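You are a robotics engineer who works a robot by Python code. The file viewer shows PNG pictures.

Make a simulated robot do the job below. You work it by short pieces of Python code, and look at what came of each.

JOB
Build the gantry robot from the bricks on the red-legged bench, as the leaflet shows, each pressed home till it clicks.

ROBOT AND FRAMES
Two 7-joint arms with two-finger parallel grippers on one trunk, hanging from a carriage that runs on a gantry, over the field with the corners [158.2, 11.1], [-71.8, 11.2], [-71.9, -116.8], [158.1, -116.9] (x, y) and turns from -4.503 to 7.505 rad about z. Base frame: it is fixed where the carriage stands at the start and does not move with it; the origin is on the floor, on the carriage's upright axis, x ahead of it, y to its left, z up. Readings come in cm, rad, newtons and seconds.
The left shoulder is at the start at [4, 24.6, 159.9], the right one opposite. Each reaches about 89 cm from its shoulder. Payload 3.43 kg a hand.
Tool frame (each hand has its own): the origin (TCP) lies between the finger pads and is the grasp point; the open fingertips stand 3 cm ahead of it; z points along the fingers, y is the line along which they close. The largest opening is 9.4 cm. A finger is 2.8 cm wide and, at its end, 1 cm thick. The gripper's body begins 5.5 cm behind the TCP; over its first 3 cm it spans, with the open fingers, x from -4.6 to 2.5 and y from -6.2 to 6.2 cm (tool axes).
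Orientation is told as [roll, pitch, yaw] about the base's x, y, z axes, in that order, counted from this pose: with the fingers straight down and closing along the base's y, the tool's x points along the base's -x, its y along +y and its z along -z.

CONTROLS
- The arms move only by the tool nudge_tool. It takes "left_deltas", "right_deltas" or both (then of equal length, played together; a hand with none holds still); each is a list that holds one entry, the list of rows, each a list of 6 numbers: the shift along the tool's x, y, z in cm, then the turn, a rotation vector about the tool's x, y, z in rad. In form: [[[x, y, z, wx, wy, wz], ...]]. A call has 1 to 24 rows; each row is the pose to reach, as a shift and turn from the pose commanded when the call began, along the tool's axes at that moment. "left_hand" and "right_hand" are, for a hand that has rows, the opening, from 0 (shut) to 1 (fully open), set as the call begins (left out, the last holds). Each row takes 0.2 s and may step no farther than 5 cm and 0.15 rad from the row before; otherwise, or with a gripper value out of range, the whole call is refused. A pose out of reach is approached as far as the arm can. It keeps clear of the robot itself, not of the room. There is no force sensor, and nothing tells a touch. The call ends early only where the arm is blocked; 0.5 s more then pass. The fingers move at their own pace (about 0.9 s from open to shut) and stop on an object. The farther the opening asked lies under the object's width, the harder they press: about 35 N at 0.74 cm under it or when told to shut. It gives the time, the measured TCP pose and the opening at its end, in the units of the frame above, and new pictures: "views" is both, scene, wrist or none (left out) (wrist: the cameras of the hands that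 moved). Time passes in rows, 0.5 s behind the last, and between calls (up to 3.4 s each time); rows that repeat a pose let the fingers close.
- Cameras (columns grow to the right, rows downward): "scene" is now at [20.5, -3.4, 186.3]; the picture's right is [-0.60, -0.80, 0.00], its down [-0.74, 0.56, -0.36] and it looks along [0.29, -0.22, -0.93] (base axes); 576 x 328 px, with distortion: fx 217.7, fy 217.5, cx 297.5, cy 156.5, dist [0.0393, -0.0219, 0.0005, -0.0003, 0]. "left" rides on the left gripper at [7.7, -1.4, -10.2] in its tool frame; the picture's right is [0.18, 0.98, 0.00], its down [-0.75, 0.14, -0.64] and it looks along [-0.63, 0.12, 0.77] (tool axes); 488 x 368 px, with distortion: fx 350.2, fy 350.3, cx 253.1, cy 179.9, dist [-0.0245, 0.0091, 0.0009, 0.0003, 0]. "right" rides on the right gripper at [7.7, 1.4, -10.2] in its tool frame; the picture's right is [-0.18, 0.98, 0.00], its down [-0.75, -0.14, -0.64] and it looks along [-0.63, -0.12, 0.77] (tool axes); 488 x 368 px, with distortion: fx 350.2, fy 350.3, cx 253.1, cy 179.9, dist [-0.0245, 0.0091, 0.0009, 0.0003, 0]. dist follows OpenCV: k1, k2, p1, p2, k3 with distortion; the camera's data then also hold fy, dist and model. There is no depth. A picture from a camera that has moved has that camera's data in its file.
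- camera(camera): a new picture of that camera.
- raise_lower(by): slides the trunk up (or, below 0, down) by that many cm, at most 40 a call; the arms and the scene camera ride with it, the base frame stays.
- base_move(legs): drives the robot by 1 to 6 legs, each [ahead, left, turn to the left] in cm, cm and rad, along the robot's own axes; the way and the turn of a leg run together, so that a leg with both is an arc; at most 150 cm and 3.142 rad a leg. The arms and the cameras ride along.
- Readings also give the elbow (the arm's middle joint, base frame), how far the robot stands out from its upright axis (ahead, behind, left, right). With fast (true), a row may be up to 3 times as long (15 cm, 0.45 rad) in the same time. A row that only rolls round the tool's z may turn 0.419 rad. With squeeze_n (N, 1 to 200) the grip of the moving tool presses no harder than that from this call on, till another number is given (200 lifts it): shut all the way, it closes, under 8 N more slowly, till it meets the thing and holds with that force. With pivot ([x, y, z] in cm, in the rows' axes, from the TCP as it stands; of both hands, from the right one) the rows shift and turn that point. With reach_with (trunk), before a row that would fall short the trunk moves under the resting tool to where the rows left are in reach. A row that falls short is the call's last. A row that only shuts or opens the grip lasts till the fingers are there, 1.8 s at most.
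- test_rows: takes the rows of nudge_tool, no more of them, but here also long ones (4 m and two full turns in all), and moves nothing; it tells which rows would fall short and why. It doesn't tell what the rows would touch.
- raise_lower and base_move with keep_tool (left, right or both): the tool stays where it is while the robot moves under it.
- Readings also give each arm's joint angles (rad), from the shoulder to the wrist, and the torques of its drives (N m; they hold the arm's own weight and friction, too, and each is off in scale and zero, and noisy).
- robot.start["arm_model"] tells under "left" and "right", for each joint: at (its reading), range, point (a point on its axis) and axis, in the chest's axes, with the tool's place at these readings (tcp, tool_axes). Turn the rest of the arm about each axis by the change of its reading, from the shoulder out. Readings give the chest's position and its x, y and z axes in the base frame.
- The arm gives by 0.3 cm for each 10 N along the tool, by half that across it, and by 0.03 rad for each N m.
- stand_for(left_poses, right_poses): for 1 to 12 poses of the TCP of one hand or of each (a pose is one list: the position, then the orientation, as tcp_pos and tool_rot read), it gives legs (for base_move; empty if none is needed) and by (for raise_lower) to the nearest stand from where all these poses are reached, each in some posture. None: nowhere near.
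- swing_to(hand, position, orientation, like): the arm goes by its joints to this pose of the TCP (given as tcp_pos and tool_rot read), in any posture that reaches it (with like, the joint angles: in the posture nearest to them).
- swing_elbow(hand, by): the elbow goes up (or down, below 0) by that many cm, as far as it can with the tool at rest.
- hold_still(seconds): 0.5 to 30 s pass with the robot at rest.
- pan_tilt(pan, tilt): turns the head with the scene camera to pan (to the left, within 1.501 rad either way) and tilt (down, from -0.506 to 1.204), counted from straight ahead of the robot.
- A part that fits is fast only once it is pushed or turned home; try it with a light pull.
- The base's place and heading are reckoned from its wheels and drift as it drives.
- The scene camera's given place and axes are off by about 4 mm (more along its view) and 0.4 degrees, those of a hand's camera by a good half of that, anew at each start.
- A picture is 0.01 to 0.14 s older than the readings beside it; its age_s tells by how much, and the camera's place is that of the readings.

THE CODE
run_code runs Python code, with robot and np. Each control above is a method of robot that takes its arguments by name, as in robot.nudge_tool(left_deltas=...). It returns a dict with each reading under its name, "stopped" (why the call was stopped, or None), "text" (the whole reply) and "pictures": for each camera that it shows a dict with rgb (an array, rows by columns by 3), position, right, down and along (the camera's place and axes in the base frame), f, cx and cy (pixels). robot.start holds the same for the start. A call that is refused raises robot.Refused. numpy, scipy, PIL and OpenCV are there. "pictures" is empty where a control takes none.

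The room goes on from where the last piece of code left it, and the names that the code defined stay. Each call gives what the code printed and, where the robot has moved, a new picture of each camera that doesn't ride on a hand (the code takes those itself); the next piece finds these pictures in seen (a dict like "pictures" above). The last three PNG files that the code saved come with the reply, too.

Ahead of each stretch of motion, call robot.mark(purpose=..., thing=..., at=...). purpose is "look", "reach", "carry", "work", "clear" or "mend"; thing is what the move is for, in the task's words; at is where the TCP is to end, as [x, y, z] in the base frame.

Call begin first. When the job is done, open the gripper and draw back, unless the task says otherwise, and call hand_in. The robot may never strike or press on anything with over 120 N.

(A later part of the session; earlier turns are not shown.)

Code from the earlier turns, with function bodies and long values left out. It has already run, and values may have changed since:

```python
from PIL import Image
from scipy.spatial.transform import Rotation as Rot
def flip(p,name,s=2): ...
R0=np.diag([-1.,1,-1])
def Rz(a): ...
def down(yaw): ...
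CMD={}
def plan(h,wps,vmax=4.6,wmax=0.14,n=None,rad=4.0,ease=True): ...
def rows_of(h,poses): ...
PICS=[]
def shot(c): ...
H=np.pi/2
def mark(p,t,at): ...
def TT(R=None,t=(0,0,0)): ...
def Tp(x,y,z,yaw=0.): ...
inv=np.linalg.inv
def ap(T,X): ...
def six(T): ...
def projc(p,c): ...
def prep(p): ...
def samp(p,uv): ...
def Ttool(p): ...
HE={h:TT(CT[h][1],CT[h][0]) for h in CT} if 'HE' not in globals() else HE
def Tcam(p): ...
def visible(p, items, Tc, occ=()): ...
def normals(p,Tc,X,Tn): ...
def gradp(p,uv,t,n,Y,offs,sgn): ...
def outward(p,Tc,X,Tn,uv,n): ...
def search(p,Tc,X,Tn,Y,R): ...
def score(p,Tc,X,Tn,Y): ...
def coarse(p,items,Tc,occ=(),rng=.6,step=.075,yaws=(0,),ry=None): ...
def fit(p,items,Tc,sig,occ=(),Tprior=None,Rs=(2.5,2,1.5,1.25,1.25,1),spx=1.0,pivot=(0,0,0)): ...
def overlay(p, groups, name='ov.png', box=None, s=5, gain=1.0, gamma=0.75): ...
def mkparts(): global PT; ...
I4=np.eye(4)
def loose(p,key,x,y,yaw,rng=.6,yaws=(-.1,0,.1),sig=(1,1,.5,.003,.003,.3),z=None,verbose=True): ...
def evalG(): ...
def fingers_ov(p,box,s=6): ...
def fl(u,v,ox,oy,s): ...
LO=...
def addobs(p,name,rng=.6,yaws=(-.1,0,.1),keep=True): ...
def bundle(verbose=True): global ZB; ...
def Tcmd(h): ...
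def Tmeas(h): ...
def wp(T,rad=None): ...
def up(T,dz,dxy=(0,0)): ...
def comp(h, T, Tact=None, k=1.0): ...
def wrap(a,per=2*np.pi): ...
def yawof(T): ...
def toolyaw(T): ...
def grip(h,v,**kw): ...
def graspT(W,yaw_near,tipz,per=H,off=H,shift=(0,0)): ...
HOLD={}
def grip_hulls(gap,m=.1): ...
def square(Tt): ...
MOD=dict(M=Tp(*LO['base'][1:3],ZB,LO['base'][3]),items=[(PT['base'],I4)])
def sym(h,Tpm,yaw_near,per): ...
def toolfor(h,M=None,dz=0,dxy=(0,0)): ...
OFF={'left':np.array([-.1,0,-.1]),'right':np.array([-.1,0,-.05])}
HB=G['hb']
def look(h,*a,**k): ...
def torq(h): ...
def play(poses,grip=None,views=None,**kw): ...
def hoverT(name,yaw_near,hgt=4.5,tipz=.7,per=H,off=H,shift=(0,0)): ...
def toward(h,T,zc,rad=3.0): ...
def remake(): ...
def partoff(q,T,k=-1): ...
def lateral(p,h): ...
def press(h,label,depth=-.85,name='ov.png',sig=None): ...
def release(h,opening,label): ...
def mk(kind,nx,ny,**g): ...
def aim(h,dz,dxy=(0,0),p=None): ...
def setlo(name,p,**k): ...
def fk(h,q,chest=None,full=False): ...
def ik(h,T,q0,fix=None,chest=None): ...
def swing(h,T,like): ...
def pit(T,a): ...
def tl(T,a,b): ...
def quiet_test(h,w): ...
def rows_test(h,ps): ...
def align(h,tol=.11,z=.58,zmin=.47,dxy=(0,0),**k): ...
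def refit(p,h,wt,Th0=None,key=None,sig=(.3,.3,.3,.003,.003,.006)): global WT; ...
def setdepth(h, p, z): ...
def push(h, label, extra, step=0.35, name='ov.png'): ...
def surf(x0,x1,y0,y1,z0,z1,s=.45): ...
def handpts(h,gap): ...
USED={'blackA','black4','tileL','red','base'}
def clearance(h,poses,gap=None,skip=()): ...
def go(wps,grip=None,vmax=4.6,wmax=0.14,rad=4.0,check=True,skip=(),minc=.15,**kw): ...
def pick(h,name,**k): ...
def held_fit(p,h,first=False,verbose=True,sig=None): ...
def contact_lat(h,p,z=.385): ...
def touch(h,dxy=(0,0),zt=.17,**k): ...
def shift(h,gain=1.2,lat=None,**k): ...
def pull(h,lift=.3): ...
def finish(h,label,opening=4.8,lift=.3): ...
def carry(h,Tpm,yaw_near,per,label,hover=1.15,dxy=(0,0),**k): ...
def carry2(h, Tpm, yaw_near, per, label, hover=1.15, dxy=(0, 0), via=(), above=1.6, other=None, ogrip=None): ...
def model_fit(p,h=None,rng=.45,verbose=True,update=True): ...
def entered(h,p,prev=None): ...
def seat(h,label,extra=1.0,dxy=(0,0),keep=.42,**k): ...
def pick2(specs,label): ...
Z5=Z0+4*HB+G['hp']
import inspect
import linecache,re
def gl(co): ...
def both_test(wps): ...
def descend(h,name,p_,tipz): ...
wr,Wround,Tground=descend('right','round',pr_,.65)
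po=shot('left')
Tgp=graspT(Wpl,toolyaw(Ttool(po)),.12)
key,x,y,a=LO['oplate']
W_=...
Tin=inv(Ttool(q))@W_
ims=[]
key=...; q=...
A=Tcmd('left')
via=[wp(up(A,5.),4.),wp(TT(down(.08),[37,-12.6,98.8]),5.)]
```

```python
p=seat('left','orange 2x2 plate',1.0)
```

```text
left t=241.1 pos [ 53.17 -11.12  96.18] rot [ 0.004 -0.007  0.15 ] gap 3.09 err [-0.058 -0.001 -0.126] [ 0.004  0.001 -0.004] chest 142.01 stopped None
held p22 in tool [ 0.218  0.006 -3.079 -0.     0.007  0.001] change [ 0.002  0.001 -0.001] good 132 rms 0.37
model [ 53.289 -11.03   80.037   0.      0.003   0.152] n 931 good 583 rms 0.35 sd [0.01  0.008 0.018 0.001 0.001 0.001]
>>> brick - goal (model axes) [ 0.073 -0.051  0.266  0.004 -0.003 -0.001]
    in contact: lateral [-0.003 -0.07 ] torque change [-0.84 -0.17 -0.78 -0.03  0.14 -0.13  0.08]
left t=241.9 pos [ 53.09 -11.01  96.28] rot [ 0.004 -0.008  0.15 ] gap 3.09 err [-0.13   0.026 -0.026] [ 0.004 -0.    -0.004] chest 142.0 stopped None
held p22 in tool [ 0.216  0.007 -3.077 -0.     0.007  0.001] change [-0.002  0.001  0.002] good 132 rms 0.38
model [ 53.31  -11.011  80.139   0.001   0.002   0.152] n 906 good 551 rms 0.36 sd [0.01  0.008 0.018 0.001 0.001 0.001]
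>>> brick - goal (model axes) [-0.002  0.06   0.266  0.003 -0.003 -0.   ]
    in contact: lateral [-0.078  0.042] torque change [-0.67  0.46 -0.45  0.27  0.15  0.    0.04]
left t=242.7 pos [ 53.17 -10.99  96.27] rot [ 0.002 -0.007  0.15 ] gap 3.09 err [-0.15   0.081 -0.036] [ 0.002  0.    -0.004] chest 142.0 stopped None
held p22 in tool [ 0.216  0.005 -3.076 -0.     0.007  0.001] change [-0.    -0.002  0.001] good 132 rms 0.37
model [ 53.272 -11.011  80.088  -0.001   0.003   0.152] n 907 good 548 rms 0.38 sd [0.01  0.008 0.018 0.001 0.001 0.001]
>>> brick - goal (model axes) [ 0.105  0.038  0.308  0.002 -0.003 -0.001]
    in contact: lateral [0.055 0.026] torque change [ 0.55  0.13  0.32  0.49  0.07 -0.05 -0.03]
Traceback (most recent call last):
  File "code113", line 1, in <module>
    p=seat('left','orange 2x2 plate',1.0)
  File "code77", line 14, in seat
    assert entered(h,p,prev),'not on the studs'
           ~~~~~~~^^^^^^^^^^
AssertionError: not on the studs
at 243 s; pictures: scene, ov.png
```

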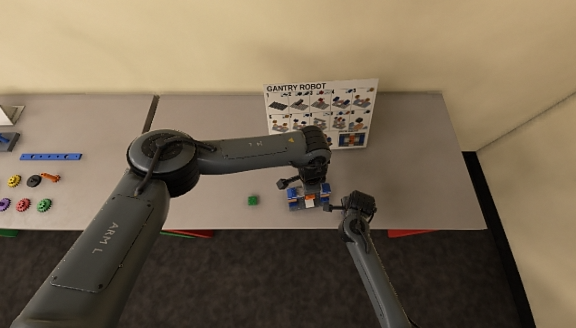

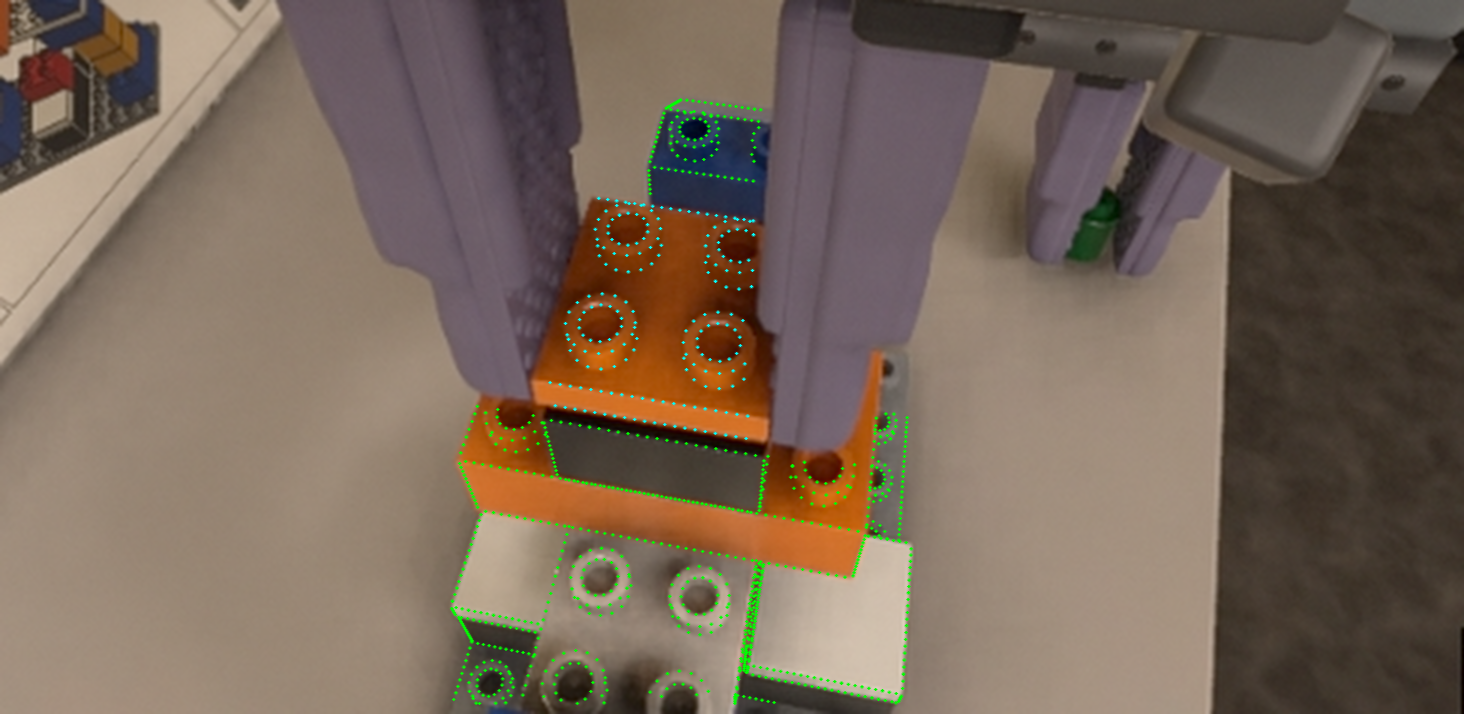

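```python
h='left'; Tc=inv(HE[h])@HOLD[h]['T']; c=ap(Tc,[0,0,.6]); zt=(HE[h][:3,:3]@c)[2]; Tn=TT(None,-c*(.085/zt))@Tc
HOLD[h]['T']=HE[h]@Tn; HOLD[h]['T0']=HOLD[h]['T'].copy(); HOLD[h]['sig']=(.15,.15,.012,.003,.003,.004)
p=look(h,rng=.3)
v=-1.0*MOD['M'][:2,:2]@(p['d'][:2]+[.012,0]); C=Tcmd(h); mark('work','orange 2x2 plate',toolfor(h)[:3,3])
play({h:[wp(up(C,0,v)),wp(up(C,-.22,v))]}); HOLD[h]['free']=up(HOLD[h]['free'],-.085,v)
p=look(h,rng=.3); print('    in contact: lateral',contact_lat(h,p),'torque change',torq(h)-HOLD[h]['t0'])
```

```text
held p22 in tool [ 0.161 -0.012 -2.991 -0.     0.007  0.002] change [-0.001 -0.003 -0.   ] good 130 rms 0.36
model [ 53.272 -11.012  80.088  -0.001   0.003   0.152] n 907 good 550 rms 0.38 sd [0.01  0.008 0.018 0.001 0.001 0.001]
>>> brick - goal (model axes) [ 0.049  0.022  0.392  0.002 -0.003  0.   ]
left t=243.4 pos [ 53.12 -10.99  96.07] rot [ 0.003 -0.01   0.15 ] gap 3.09 err [-0.143  0.112 -0.016] [ 0.003 -0.002 -0.004] chest 142.01 stopped None
held p22 in tool [ 0.161 -0.012 -2.991 -0.     0.007  0.002] change [ 0. -0.  0.] good 127 rms 0.36
model [ 53.267 -10.985  80.036  -0.      0.001   0.153] n 894 good 543 rms 0.38 sd [0.01  0.008 0.018 0.001 0.001 0.001]
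>>> brick - goal (model axes) [ 0.029  0.013  0.244  0.003 -0.005 -0.001]
    in contact: lateral [-0.062 -0.009] torque change [-2.07  1.07 -1.51  0.25 -0.17  0.06  0.11]
at 243 s; pictures: scene, ov.png
```

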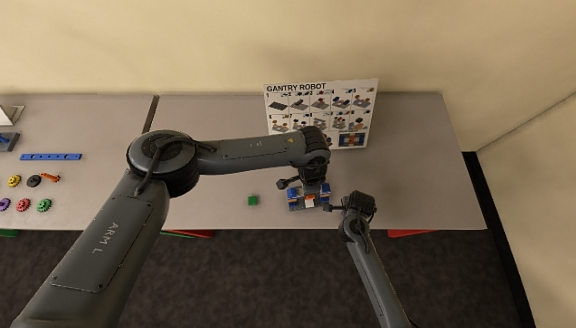

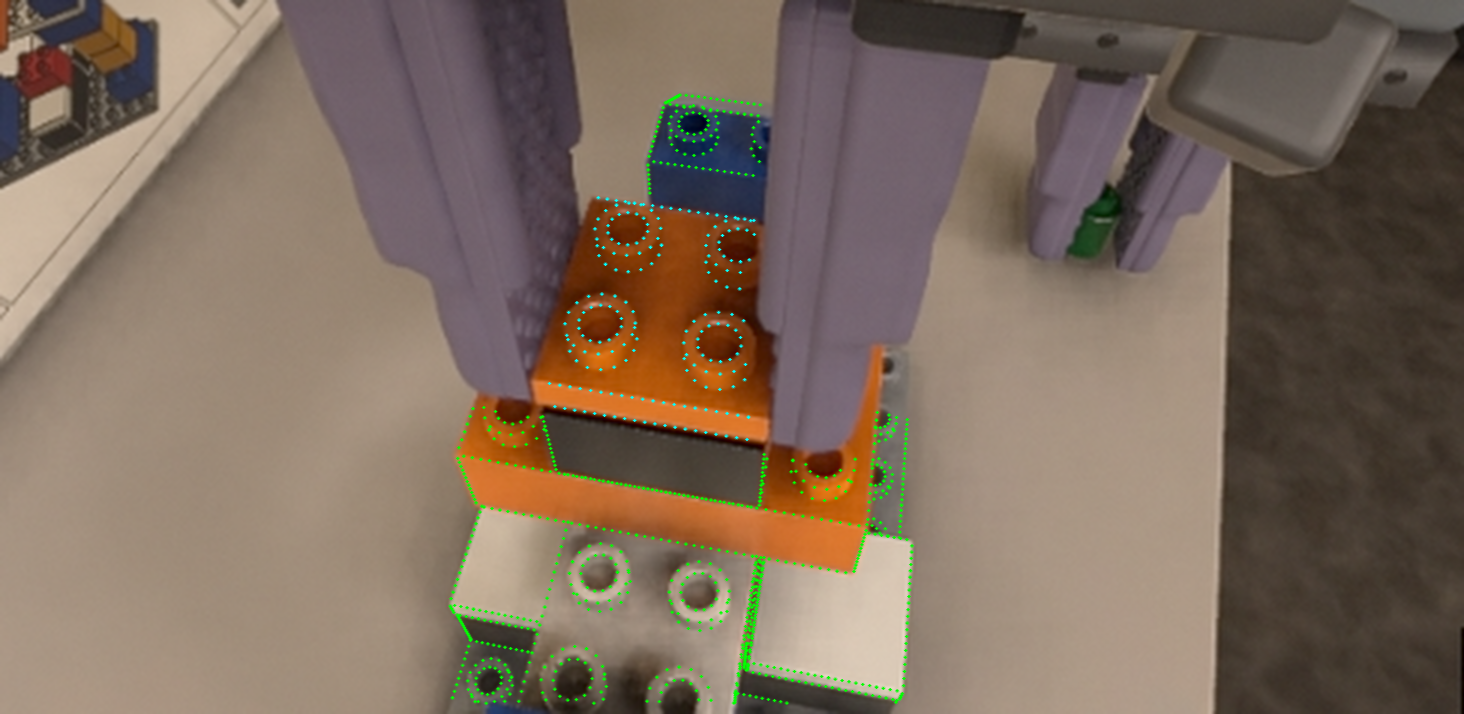

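```python
p=push('left','orange 2x2 plate',.9)
```

```text
left t=244.2 pos [ 53.12 -10.98  95.72] rot [-0.001 -0.011  0.149] gap 3.09 err [-0.143  0.122  0.534] [-0.    -0.004 -0.005] chest 142.03 stopped None
held p22 in tool [ 0.163 -0.012 -2.991 -0.001  0.007  0.002] change [ 0.001  0.    -0.   ] good 134 rms 0.35
model [ 53.279 -11.029  79.998  -0.003   0.001   0.152] n 889 good 530 rms 0.38 sd [0.01  0.008 0.018 0.001 0.001 0.001]
>>> brick - goal (model axes) [ 0.031  0.019 -0.067  0.001 -0.005 -0.001]
torque change [-5.74  0.37 -3.16 -2.77  0.66 -0.57 -0.06]
at 244 s; pictures: scene, ov.png
```

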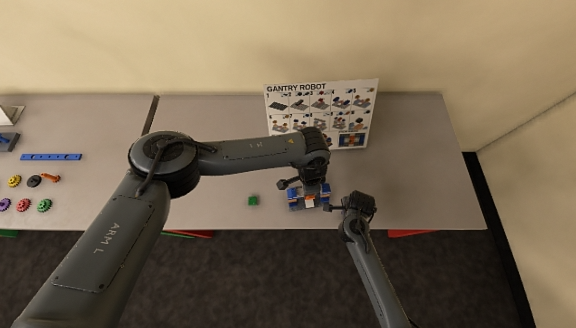

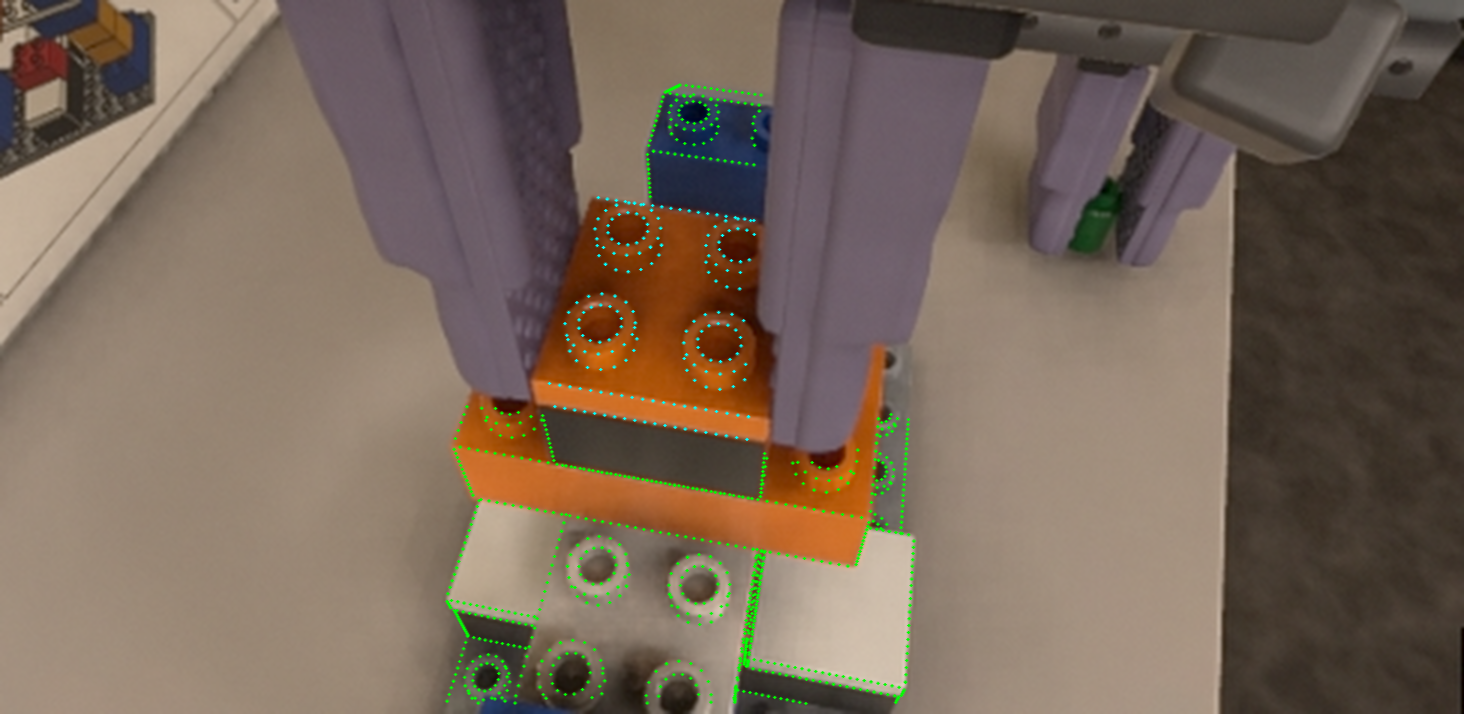

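```python
HOLD['left']['free']=up(HOLD['left']['free'],-.03)
p=finish('left','orange 2x2 plate',opening=5.0,lift=.3)
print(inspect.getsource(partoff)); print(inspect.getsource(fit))
```

```text
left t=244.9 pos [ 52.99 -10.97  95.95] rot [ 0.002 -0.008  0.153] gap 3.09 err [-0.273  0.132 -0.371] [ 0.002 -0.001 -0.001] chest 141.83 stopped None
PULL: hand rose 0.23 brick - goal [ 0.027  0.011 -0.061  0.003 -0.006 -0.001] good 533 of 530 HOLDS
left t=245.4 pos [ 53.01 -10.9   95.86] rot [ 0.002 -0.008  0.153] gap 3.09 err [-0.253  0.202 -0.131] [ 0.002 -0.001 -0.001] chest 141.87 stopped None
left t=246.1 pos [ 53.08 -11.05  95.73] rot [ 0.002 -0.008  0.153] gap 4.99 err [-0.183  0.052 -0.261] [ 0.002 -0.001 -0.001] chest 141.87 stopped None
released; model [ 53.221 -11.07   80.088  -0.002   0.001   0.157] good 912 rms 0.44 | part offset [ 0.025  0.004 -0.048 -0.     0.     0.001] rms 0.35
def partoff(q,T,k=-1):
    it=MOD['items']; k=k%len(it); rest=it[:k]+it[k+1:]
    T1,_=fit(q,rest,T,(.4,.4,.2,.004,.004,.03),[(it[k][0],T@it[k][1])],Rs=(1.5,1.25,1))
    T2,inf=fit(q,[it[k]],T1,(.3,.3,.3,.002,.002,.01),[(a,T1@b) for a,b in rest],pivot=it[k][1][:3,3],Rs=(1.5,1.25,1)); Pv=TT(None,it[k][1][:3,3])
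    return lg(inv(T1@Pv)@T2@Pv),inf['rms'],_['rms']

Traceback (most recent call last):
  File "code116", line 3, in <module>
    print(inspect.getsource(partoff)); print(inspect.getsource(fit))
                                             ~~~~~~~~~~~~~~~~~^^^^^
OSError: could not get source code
at 246 s; pictures: scene, rel.png
```

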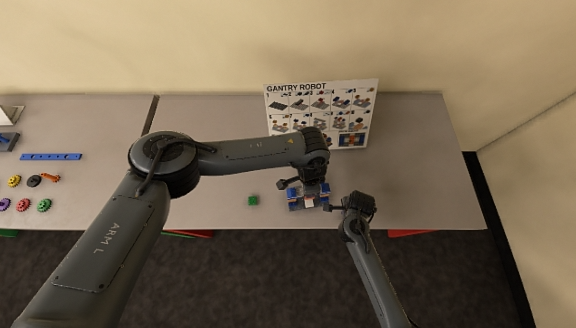

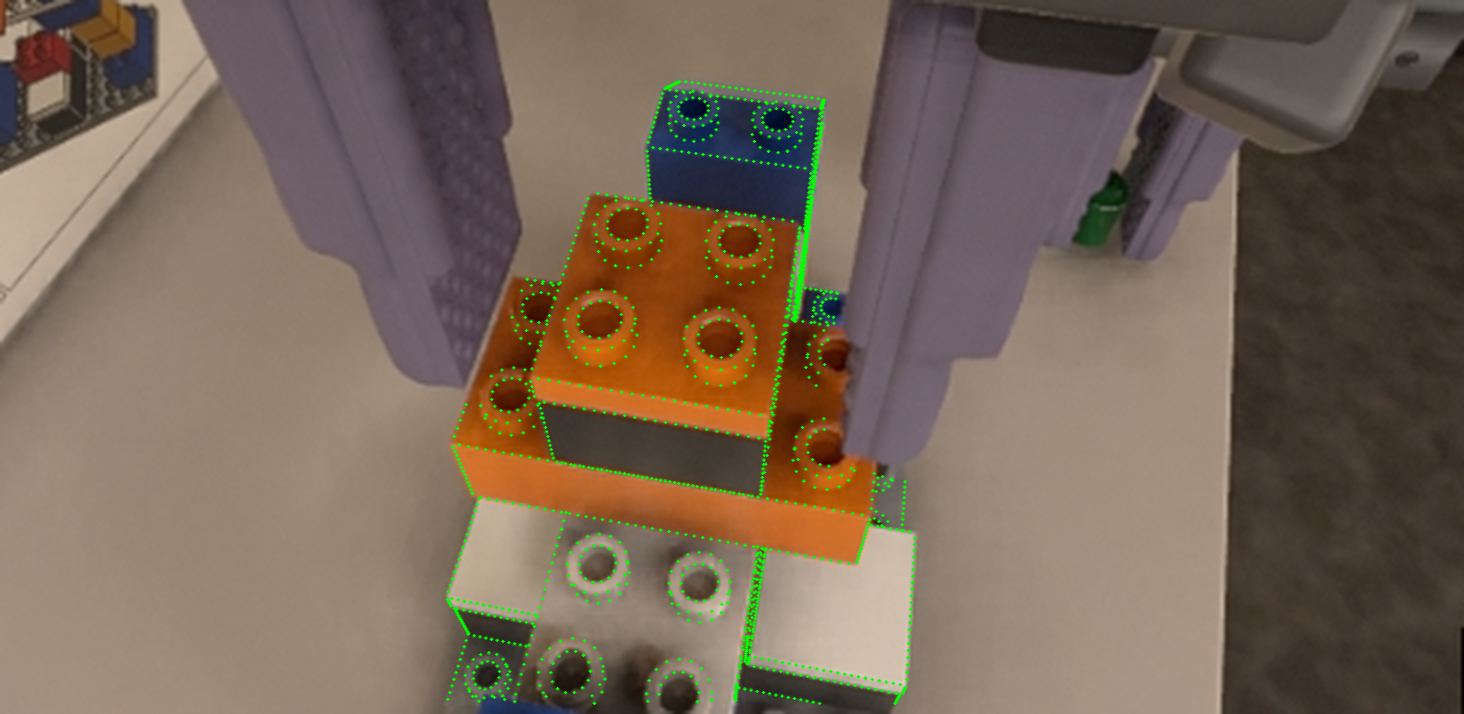

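```python
tgt=ap(MOD['M'],[0,0,9.])
def restL(az,tilt,dist,z):
    R=Rz(az-.12)@Rot.from_euler('y',-tilt).as_matrix()@R0
    return TT(R,[tgt[0]-dist*np.cos(az),tgt[1]-dist*np.sin(az),z])
def pix(h,T,P):
    c=ap(inv(T@HE[h]),P); return np.round(c[...,:2]/c[...,2:]*350+[253,180])
HOLD['right']['dxy']=np.zeros(2)
gl_=Tp(-.8,-.8,Z5+2*HB+.64,0); HOLD['right']['goal']=sym('right',gl_,.155,H)
Tg=up(toolfor('right',dz=1.15),-OFF['right'][2],-OFF['right'][:2]); print('right goal',Tg[:3,3],toolyaw(Tg))
A=Tcmd('right'); wr=[wp(up(A,Tg[2,3]+1.4-A[2,3]),4.),wp(up(Tg,1.4),1.5),wp(Tg)]
pr=plan('right',wr,4.6,.14,None,rad=4.); pr=[CMD['right']]*3+pr
pts=ap(MOD['M'],[[-.8,-.8,Z5+2*HB+.64+1],[-8,-4.8,0],[8,-4.8,0],[-8,4.8,0],[8,0,11]])
for az,tilt,dist,z in ((.9,.35,21,101),(.9,.45,21,99),(1.0,.3,21,102)):
    TL=restL(az,tilt,dist,z); A=Tcmd('left'); wl=[wp(up(A,99.2-A[2,3]),1.5),wp(TL)]
    pl=plan('left',wl,4.6,.14,None,rad=4.); n=max(len(pl),len(pr)); pl2=pl+[pl[-1]]*(n-len(pl)); pr2=pr+[pr[-1]]*(n-len(pr))
    print(az,tilt,TL[:3,3],len(pl),len(pr),robot.test_rows(left_deltas=[rows_of('left',pl2)],right_deltas=[rows_of('right',pr2)])['text'],pix('left',TL,pts).tolist())
    print('   dist',[round(float(np.linalg.norm(a_[0]-b_[0]))) for a_,b_ in zip(pl2,pr2)],clearance('left',pl,None,()))
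print(clearance('right',pr,None,()))
```

```text
right goal [ 52.689 -11.805  98.181] 0.1567999154512449
0.9 0.35 [ 40.167 -27.52  101.   ] 8 12 every row is in reach [[250.0, 222.0], [284.0, 51.0], [185.0, 121.0], [339.0, 104.0], [203.0, 215.0]]
   dist [22, 23, 25, 25, 25, 27, 28, 26, 24, 21, 20, 20] [('model19', (0.86, 0.2)), ('model18', (0.89, 0.2)), ('model16', (1.82, 0.2))]
0.9 0.45 [ 40.167 -27.52   99.   ] 8 12 every row is in reach [[251.0, 220.0], [289.0, 41.0], [185.0, 108.0], [346.0, 95.0], [204.0, 207.0]]
   dist [22, 23, 24, 25, 25, 26, 28, 26, 24, 21, 20, 20] [('model19', (0.86, 0.2)), ('model18', (0.89, 0.2)), ('model16', (1.85, 0.2))]
1.0 0.3 [ 41.874 -28.741 102.   ] 8 12 every row is in reach [[251.0, 224.0], [290.0, 60.0], [182.0, 123.0], [335.0, 116.0], [197.0, 217.0]]
   dist [22, 23, 25, 25, 25, 26, 27, 25, 23, 21, 20, 20] [('model19', (0.87, 0.2)), ('model18', (0.89, 0.2)), ('model16', (1.86, 0.2))]
[('model19', (0.75, 12.0)), ('model18', (1.39, 12.0)), ('model16', (2.92, 0.2))]
at 246 s; pictures: scene
```

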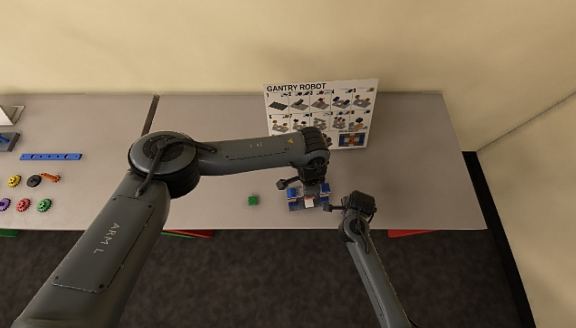

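```python
TL=restL(.9,.5,22,100.5); A=Tcmd('left'); wl=[wp(up(A,99.2-A[2,3]),1.5),wp(TL)]
pl=plan('left',wl,4.6,.14,None,rad=4.); n=max(len(pl),len(pr)); pl2=pl+[pl[-1]]*(n-len(pl)); pr2=pr+[pr[-1]]*(n-len(pr))
t=robot.test_rows(left_deltas=[rows_of('left',pl2)],right_deltas=[rows_of('right',pr2)])['text']; print(t,pix('left',TL,pts).tolist(),clearance('left',pl,None,()))
assert 'every row' in t
mark('carry','green round 1x1 brick',toolfor('right')[:3,3]); r_=play({'left':pl2,'right':pr2},{'left':1.0})
p=look('right',rng=.6); ql=shot('left'); flip(ql,'left.png',3)
```

```text
every row is in reach [[253.0, 198.0], [292.0, 24.0], [190.0, 90.0], [347.0, 77.0], [209.0, 185.0]] [('model19', (0.87, 0.2)), ('model18', (0.89, 0.2)), ('model16', (1.87, 0.2))]
left t=249.0 pos [ 39.39 -28.19 100.47] rot [ 0.001 -0.5    0.775] gap 9.37 err [-0.155  0.113 -0.03 ] [ 0.001  0.001 -0.005] chest 142.02 stopped None
right t=249.0 pos [ 52.6  -11.96  98.17] rot [-0.003 -0.001  0.154] gap 1.44 err [-0.089 -0.155 -0.011] [-0.003 -0.002 -0.003] chest 142.02 stopped None
held round in tool [ 0.119  0.026 -3.635  0.    -0.001 -0.   ] change [ 0.005  0.004 -0.01 ] good 30 rms 0.50
model [ 53.197 -10.851  80.173   0.001   0.001   0.15 ] n 769 good 527 rms 0.32 sd [0.011 0.008 0.025 0.001 0.001 0.001]
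>>> brick - goal (model axes) [ 0.148 -0.181  0.922 -0.004 -0.003  0.004]
at 249 s; pictures: scene, ov.png, left.png
```

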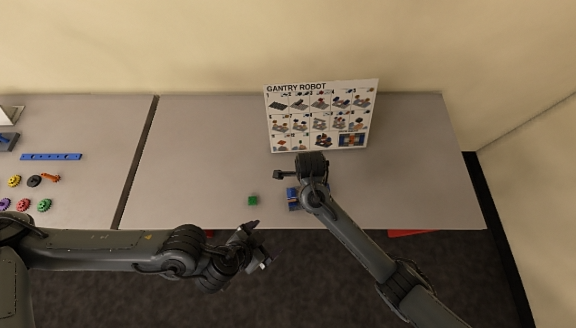

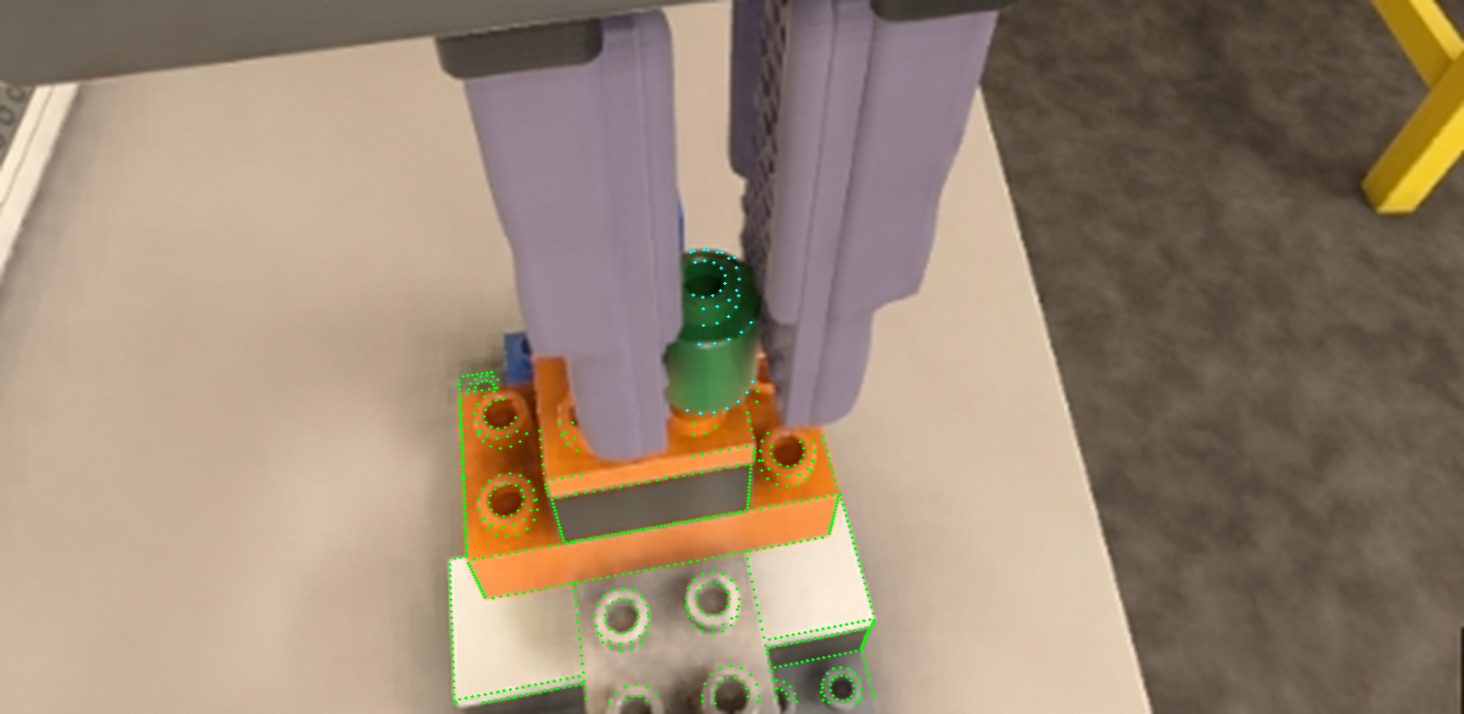

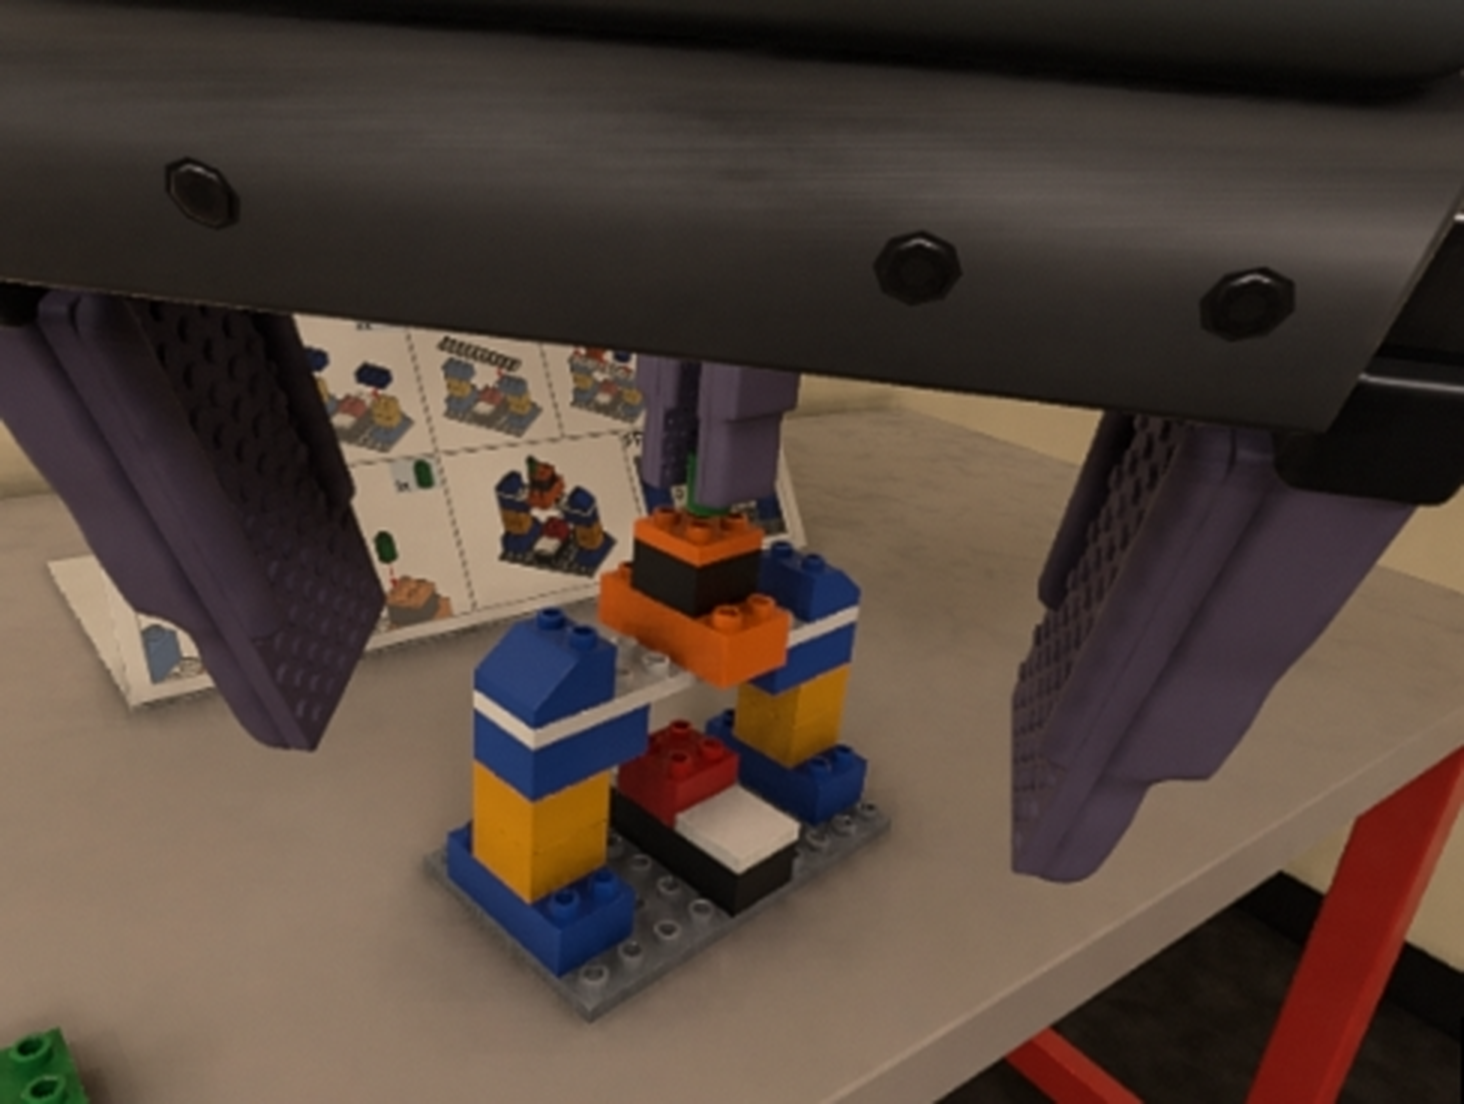

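```python
def side(ql,pR,name='a.png',T0=None):
    ql['margin']=.12
    T=T0 if T0 is not None else coarse(ql,MOD['items'],inv(Tcam(ql))@MOD['M'],(),.6,.1)
    T,inf=fit(ql,MOD['items'],T,(.6,.6,.6,.015,.015,.03)); print('model in left view',six(Tcam(ql)@T),'good %.0f of %d rms %.2f'%(inf['good'],inf['n'],inf['rms']))
    E=inv(pR['Tm'])@inv(HE['right'])@pR['Th']
    a_=overlay(ql,[(MOD['items'],T,()),([(PT['round'],I4)],T@E,())],None,(205,140,265,200),12)
    b_=overlay(ql,[],None,(205,140,265,200),12)
    Image.fromarray(np.hstack([a_,b_])).save(name); return T,E
Tl,E=side(ql,p); print(six(E))
```

```text
model in left view [ 53.177 -10.928  80.039  -0.002   0.003   0.157] good 2284 of 4025 rms 0.38
[-0.652 -0.981 14.362 -0.004 -0.003  0.004]
at 249 s; pictures: a.png
```

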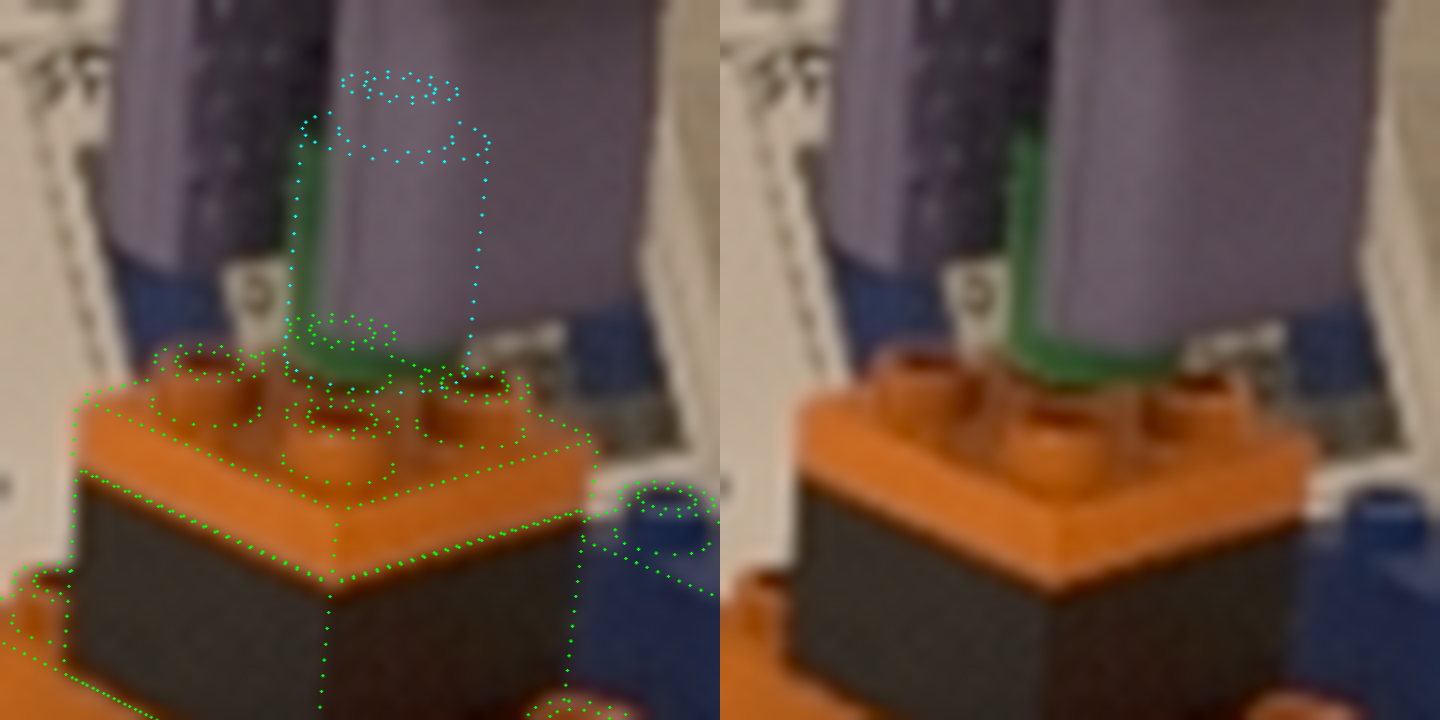

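```python
h='right'; Tc=inv(HE[h])@HOLD[h]['T']; c=ap(Tc,[0,0,1.2]); zt=(HE[h][:3,:3]@c)[2]; Tn=TT(None,-c*(.03/zt))@Tc
HOLD[h]['T']=HE[h]@Tn; HOLD[h]['T0']=HOLD[h]['T'].copy(); HOLD[h]['sig']=(.1,.1,.02,.003,.003,.001)
p=look(h,rng=.3,name=None); mark('carry','green round 1x1 brick',toolfor(h)[:3,3])
p=touch(h,(.035,0.),zt=.2); ql=shot('left'); Tl,E=side(ql,p,T0=Tl)
```

```text
held round in tool [ 0.095  0.025 -3.605 -0.    -0.001 -0.   ] change [-0.006 -0.005 -0.   ] good 31 rms 0.52
model [ 53.196 -10.852  80.175   0.001   0.001   0.15 ] n 769 good 528 rms 0.32 sd [0.011 0.008 0.024 0.001 0.001 0.001]
>>> brick - goal (model axes) [ 0.125 -0.182  0.949 -0.004 -0.003  0.004]
right t=249.8 pos [ 52.27 -11.79  97.53] rot [-0.003 -0.001  0.154] gap 1.44 err [-0.299 -0.154  0.097] [-0.003 -0.002  0.001] chest 142.03 stopped None
held round in tool [ 0.089  0.024 -3.604 -0.    -0.    -0.   ] change [-0.006 -0.001  0.001] good 32 rms 0.48
model [ 53.072 -10.878  80.054  -0.      0.001   0.15 ] n 782 good 522 rms 0.35 sd [0.011 0.008 0.025 0.001 0.001 0.001]
>>> brick - goal (model axes) [-0.055  0.025  0.43  -0.003 -0.003  0.004]
    in contact: lateral [-0.026  0.02 ] torque change [ 0.41 -1.24 -0.84 -1.34 -0.04  0.27 -0.06]
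model in left view [ 53.203 -10.942  80.023  -0.003   0.003   0.157] good 2255 of 4023 rms 0.39
at 250 s; pictures: scene, ov.png, a.png
```

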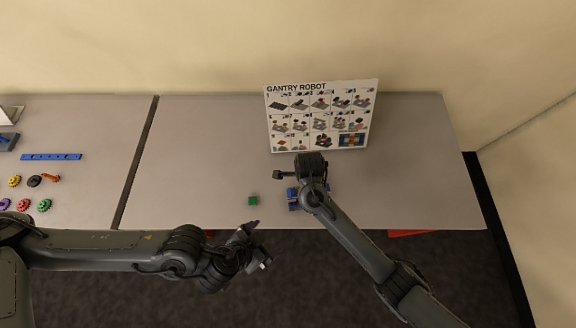

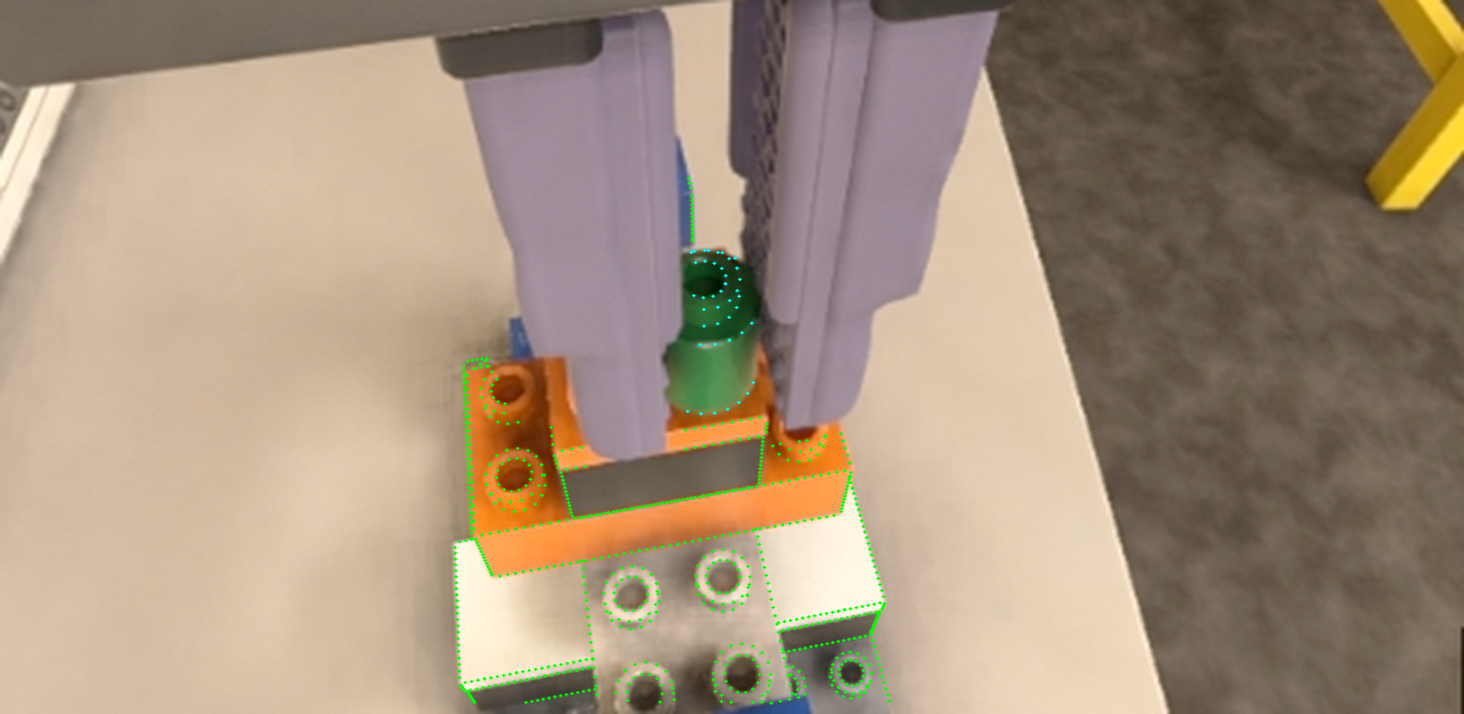

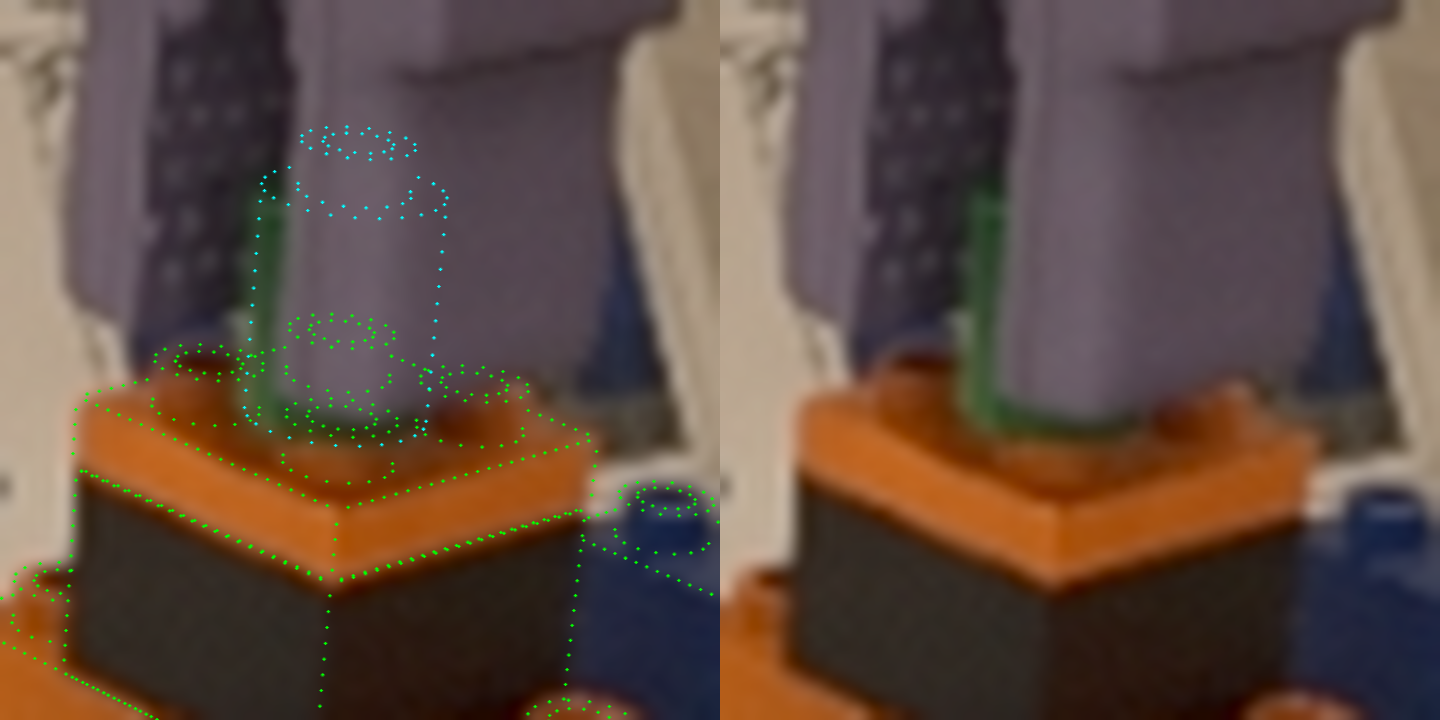

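```python
h='right'; v=MOD['M'][:2,:2]@np.array([.055,-.03]); C=Tcmd(h); mark('work','green round 1x1 brick',toolfor(h)[:3,3])
play({h:[wp(up(C,0,v)),wp(up(C,-.2,v)),wp(up(C,-.4,v))]}); HOLD[h]['free']=up(HOLD[h]['free'],0,v)
p=look(h,rng=.3); print('torque change',torq(h)-HOLD[h]['t0']); ql=shot('left'); Tl,E=side(ql,p,T0=Tl)
```

```text
right t=250.7 pos [ 52.28 -11.81  97.52] rot [-0.003 -0.002  0.154] gap 1.44 err [-0.348 -0.153  0.487] [-0.003 -0.003  0.001] chest 142.04 stopped None
held round in tool [ 0.094  0.023 -3.604 -0.    -0.    -0.   ] change [ 0.004 -0.001  0.001] good 32 rms 0.48
model [ 53.104 -10.901  80.091  -0.001   0.001   0.15 ] n 785 good 542 rms 0.33 sd [0.011 0.008 0.025 0.001 0.001 0.001]
>>> brick - goal (model axes) [-0.066  0.024  0.383 -0.002 -0.004  0.004]
torque change [-3.    1.08 -0.67 -4.84 -0.09  0.4  -0.01]
model in left view [ 53.202 -10.957  79.997  -0.003   0.002   0.156] good 2269 of 4030 rms 0.38
at 251 s; pictures: scene, ov.png, a.png
```

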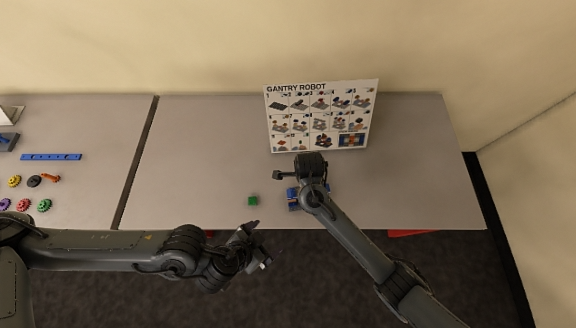

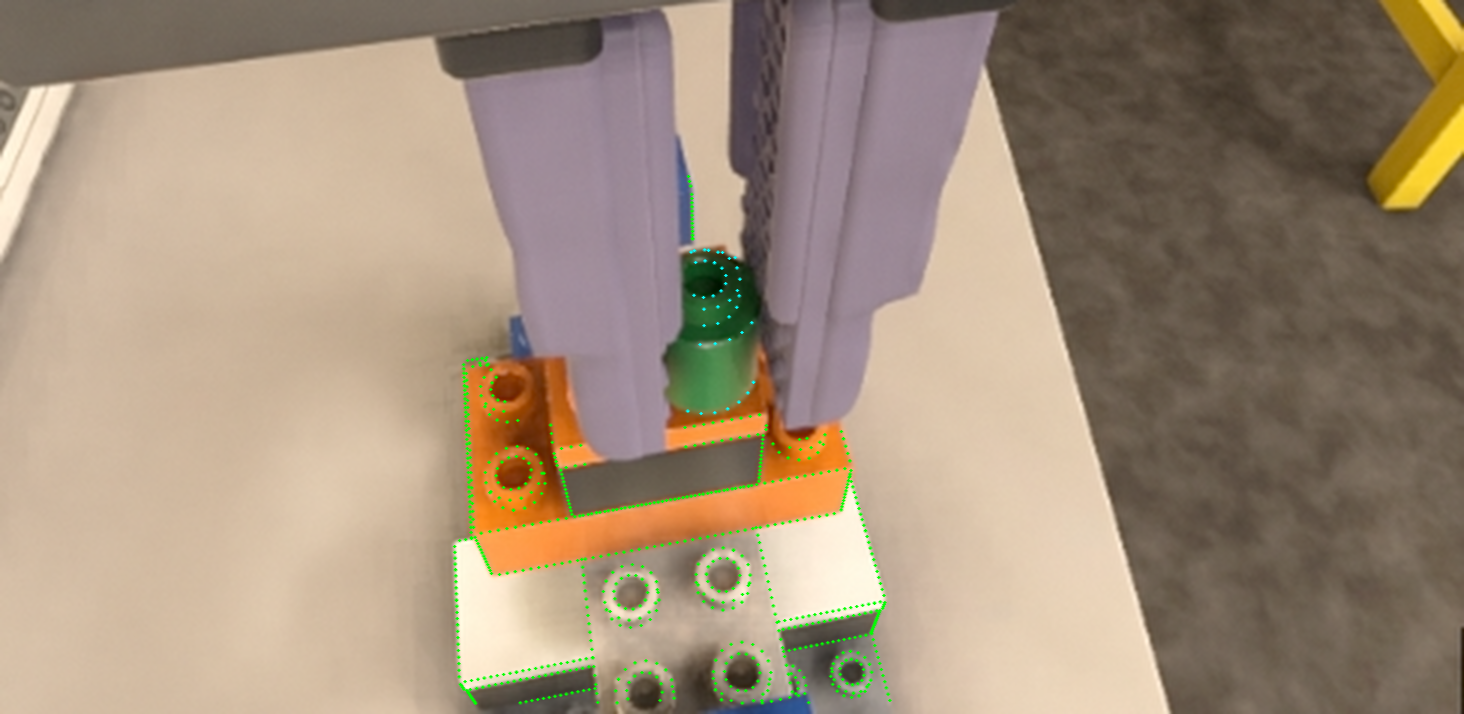

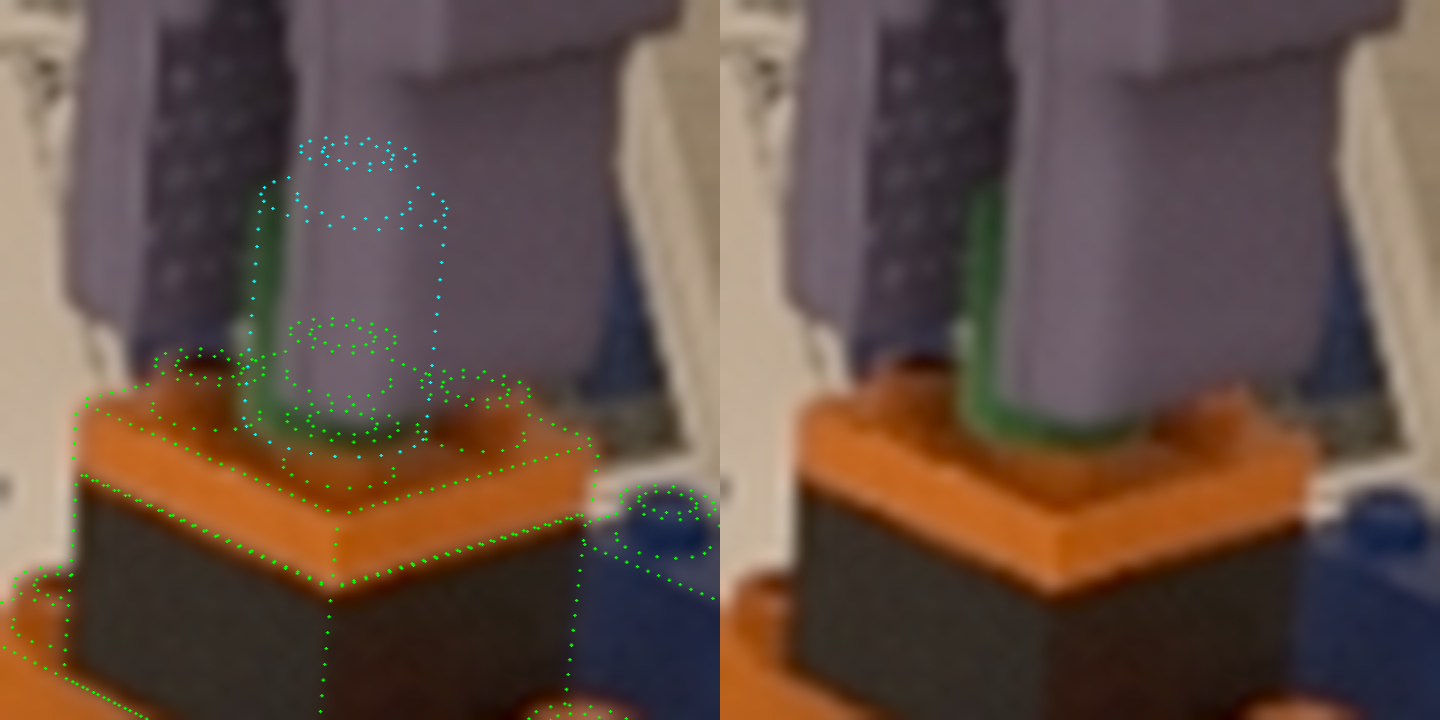

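```python
h='right'; v=MOD['M'][:2,:2]@np.array([.03,-.005]); C=up(Tcmd(h),.4); mark('mend','green round 1x1 brick',toolfor(h)[:3,3])
play({h:[wp(up(C,.26,v*.3)),wp(up(C,.22,v)),wp(up(C,-.03,v))]}); HOLD[h]['free']=up(HOLD[h]['free'],0,v)
p=look(h,rng=.3); print('torque change',torq(h)-HOLD[h]['t0']); ql=shot('left'); Tl,E=side(ql,p,T0=Tl)
```

```text
right t=251.7 pos [ 52.43 -11.97  97.48] rot [-0.003 -0.001  0.154] gap 1.44 err [-0.228 -0.312  0.077] [-0.003 -0.002  0.001] chest 142.02 stopped None
held round in tool [ 0.091  0.023 -3.604 -0.    -0.    -0.   ] change [-0.003 -0.    -0.   ] good 32 rms 0.45
model [ 53.192 -11.03   80.089  -0.001   0.001   0.15 ] n 778 good 536 rms 0.32 sd [0.011 0.008 0.024 0.001 0.001 0.001]
>>> brick - goal (model axes) [-0.006 -0.013  0.346 -0.002 -0.002  0.004]
torque change [ 0.42 -0.52 -0.72  0.18 -0.03 -0.11 -0.04]
model in left view [ 53.21  -10.963  80.018  -0.003   0.003   0.158] good 2233 of 4014 rms 0.38
at 252 s; pictures: scene, ov.png, a.png
```

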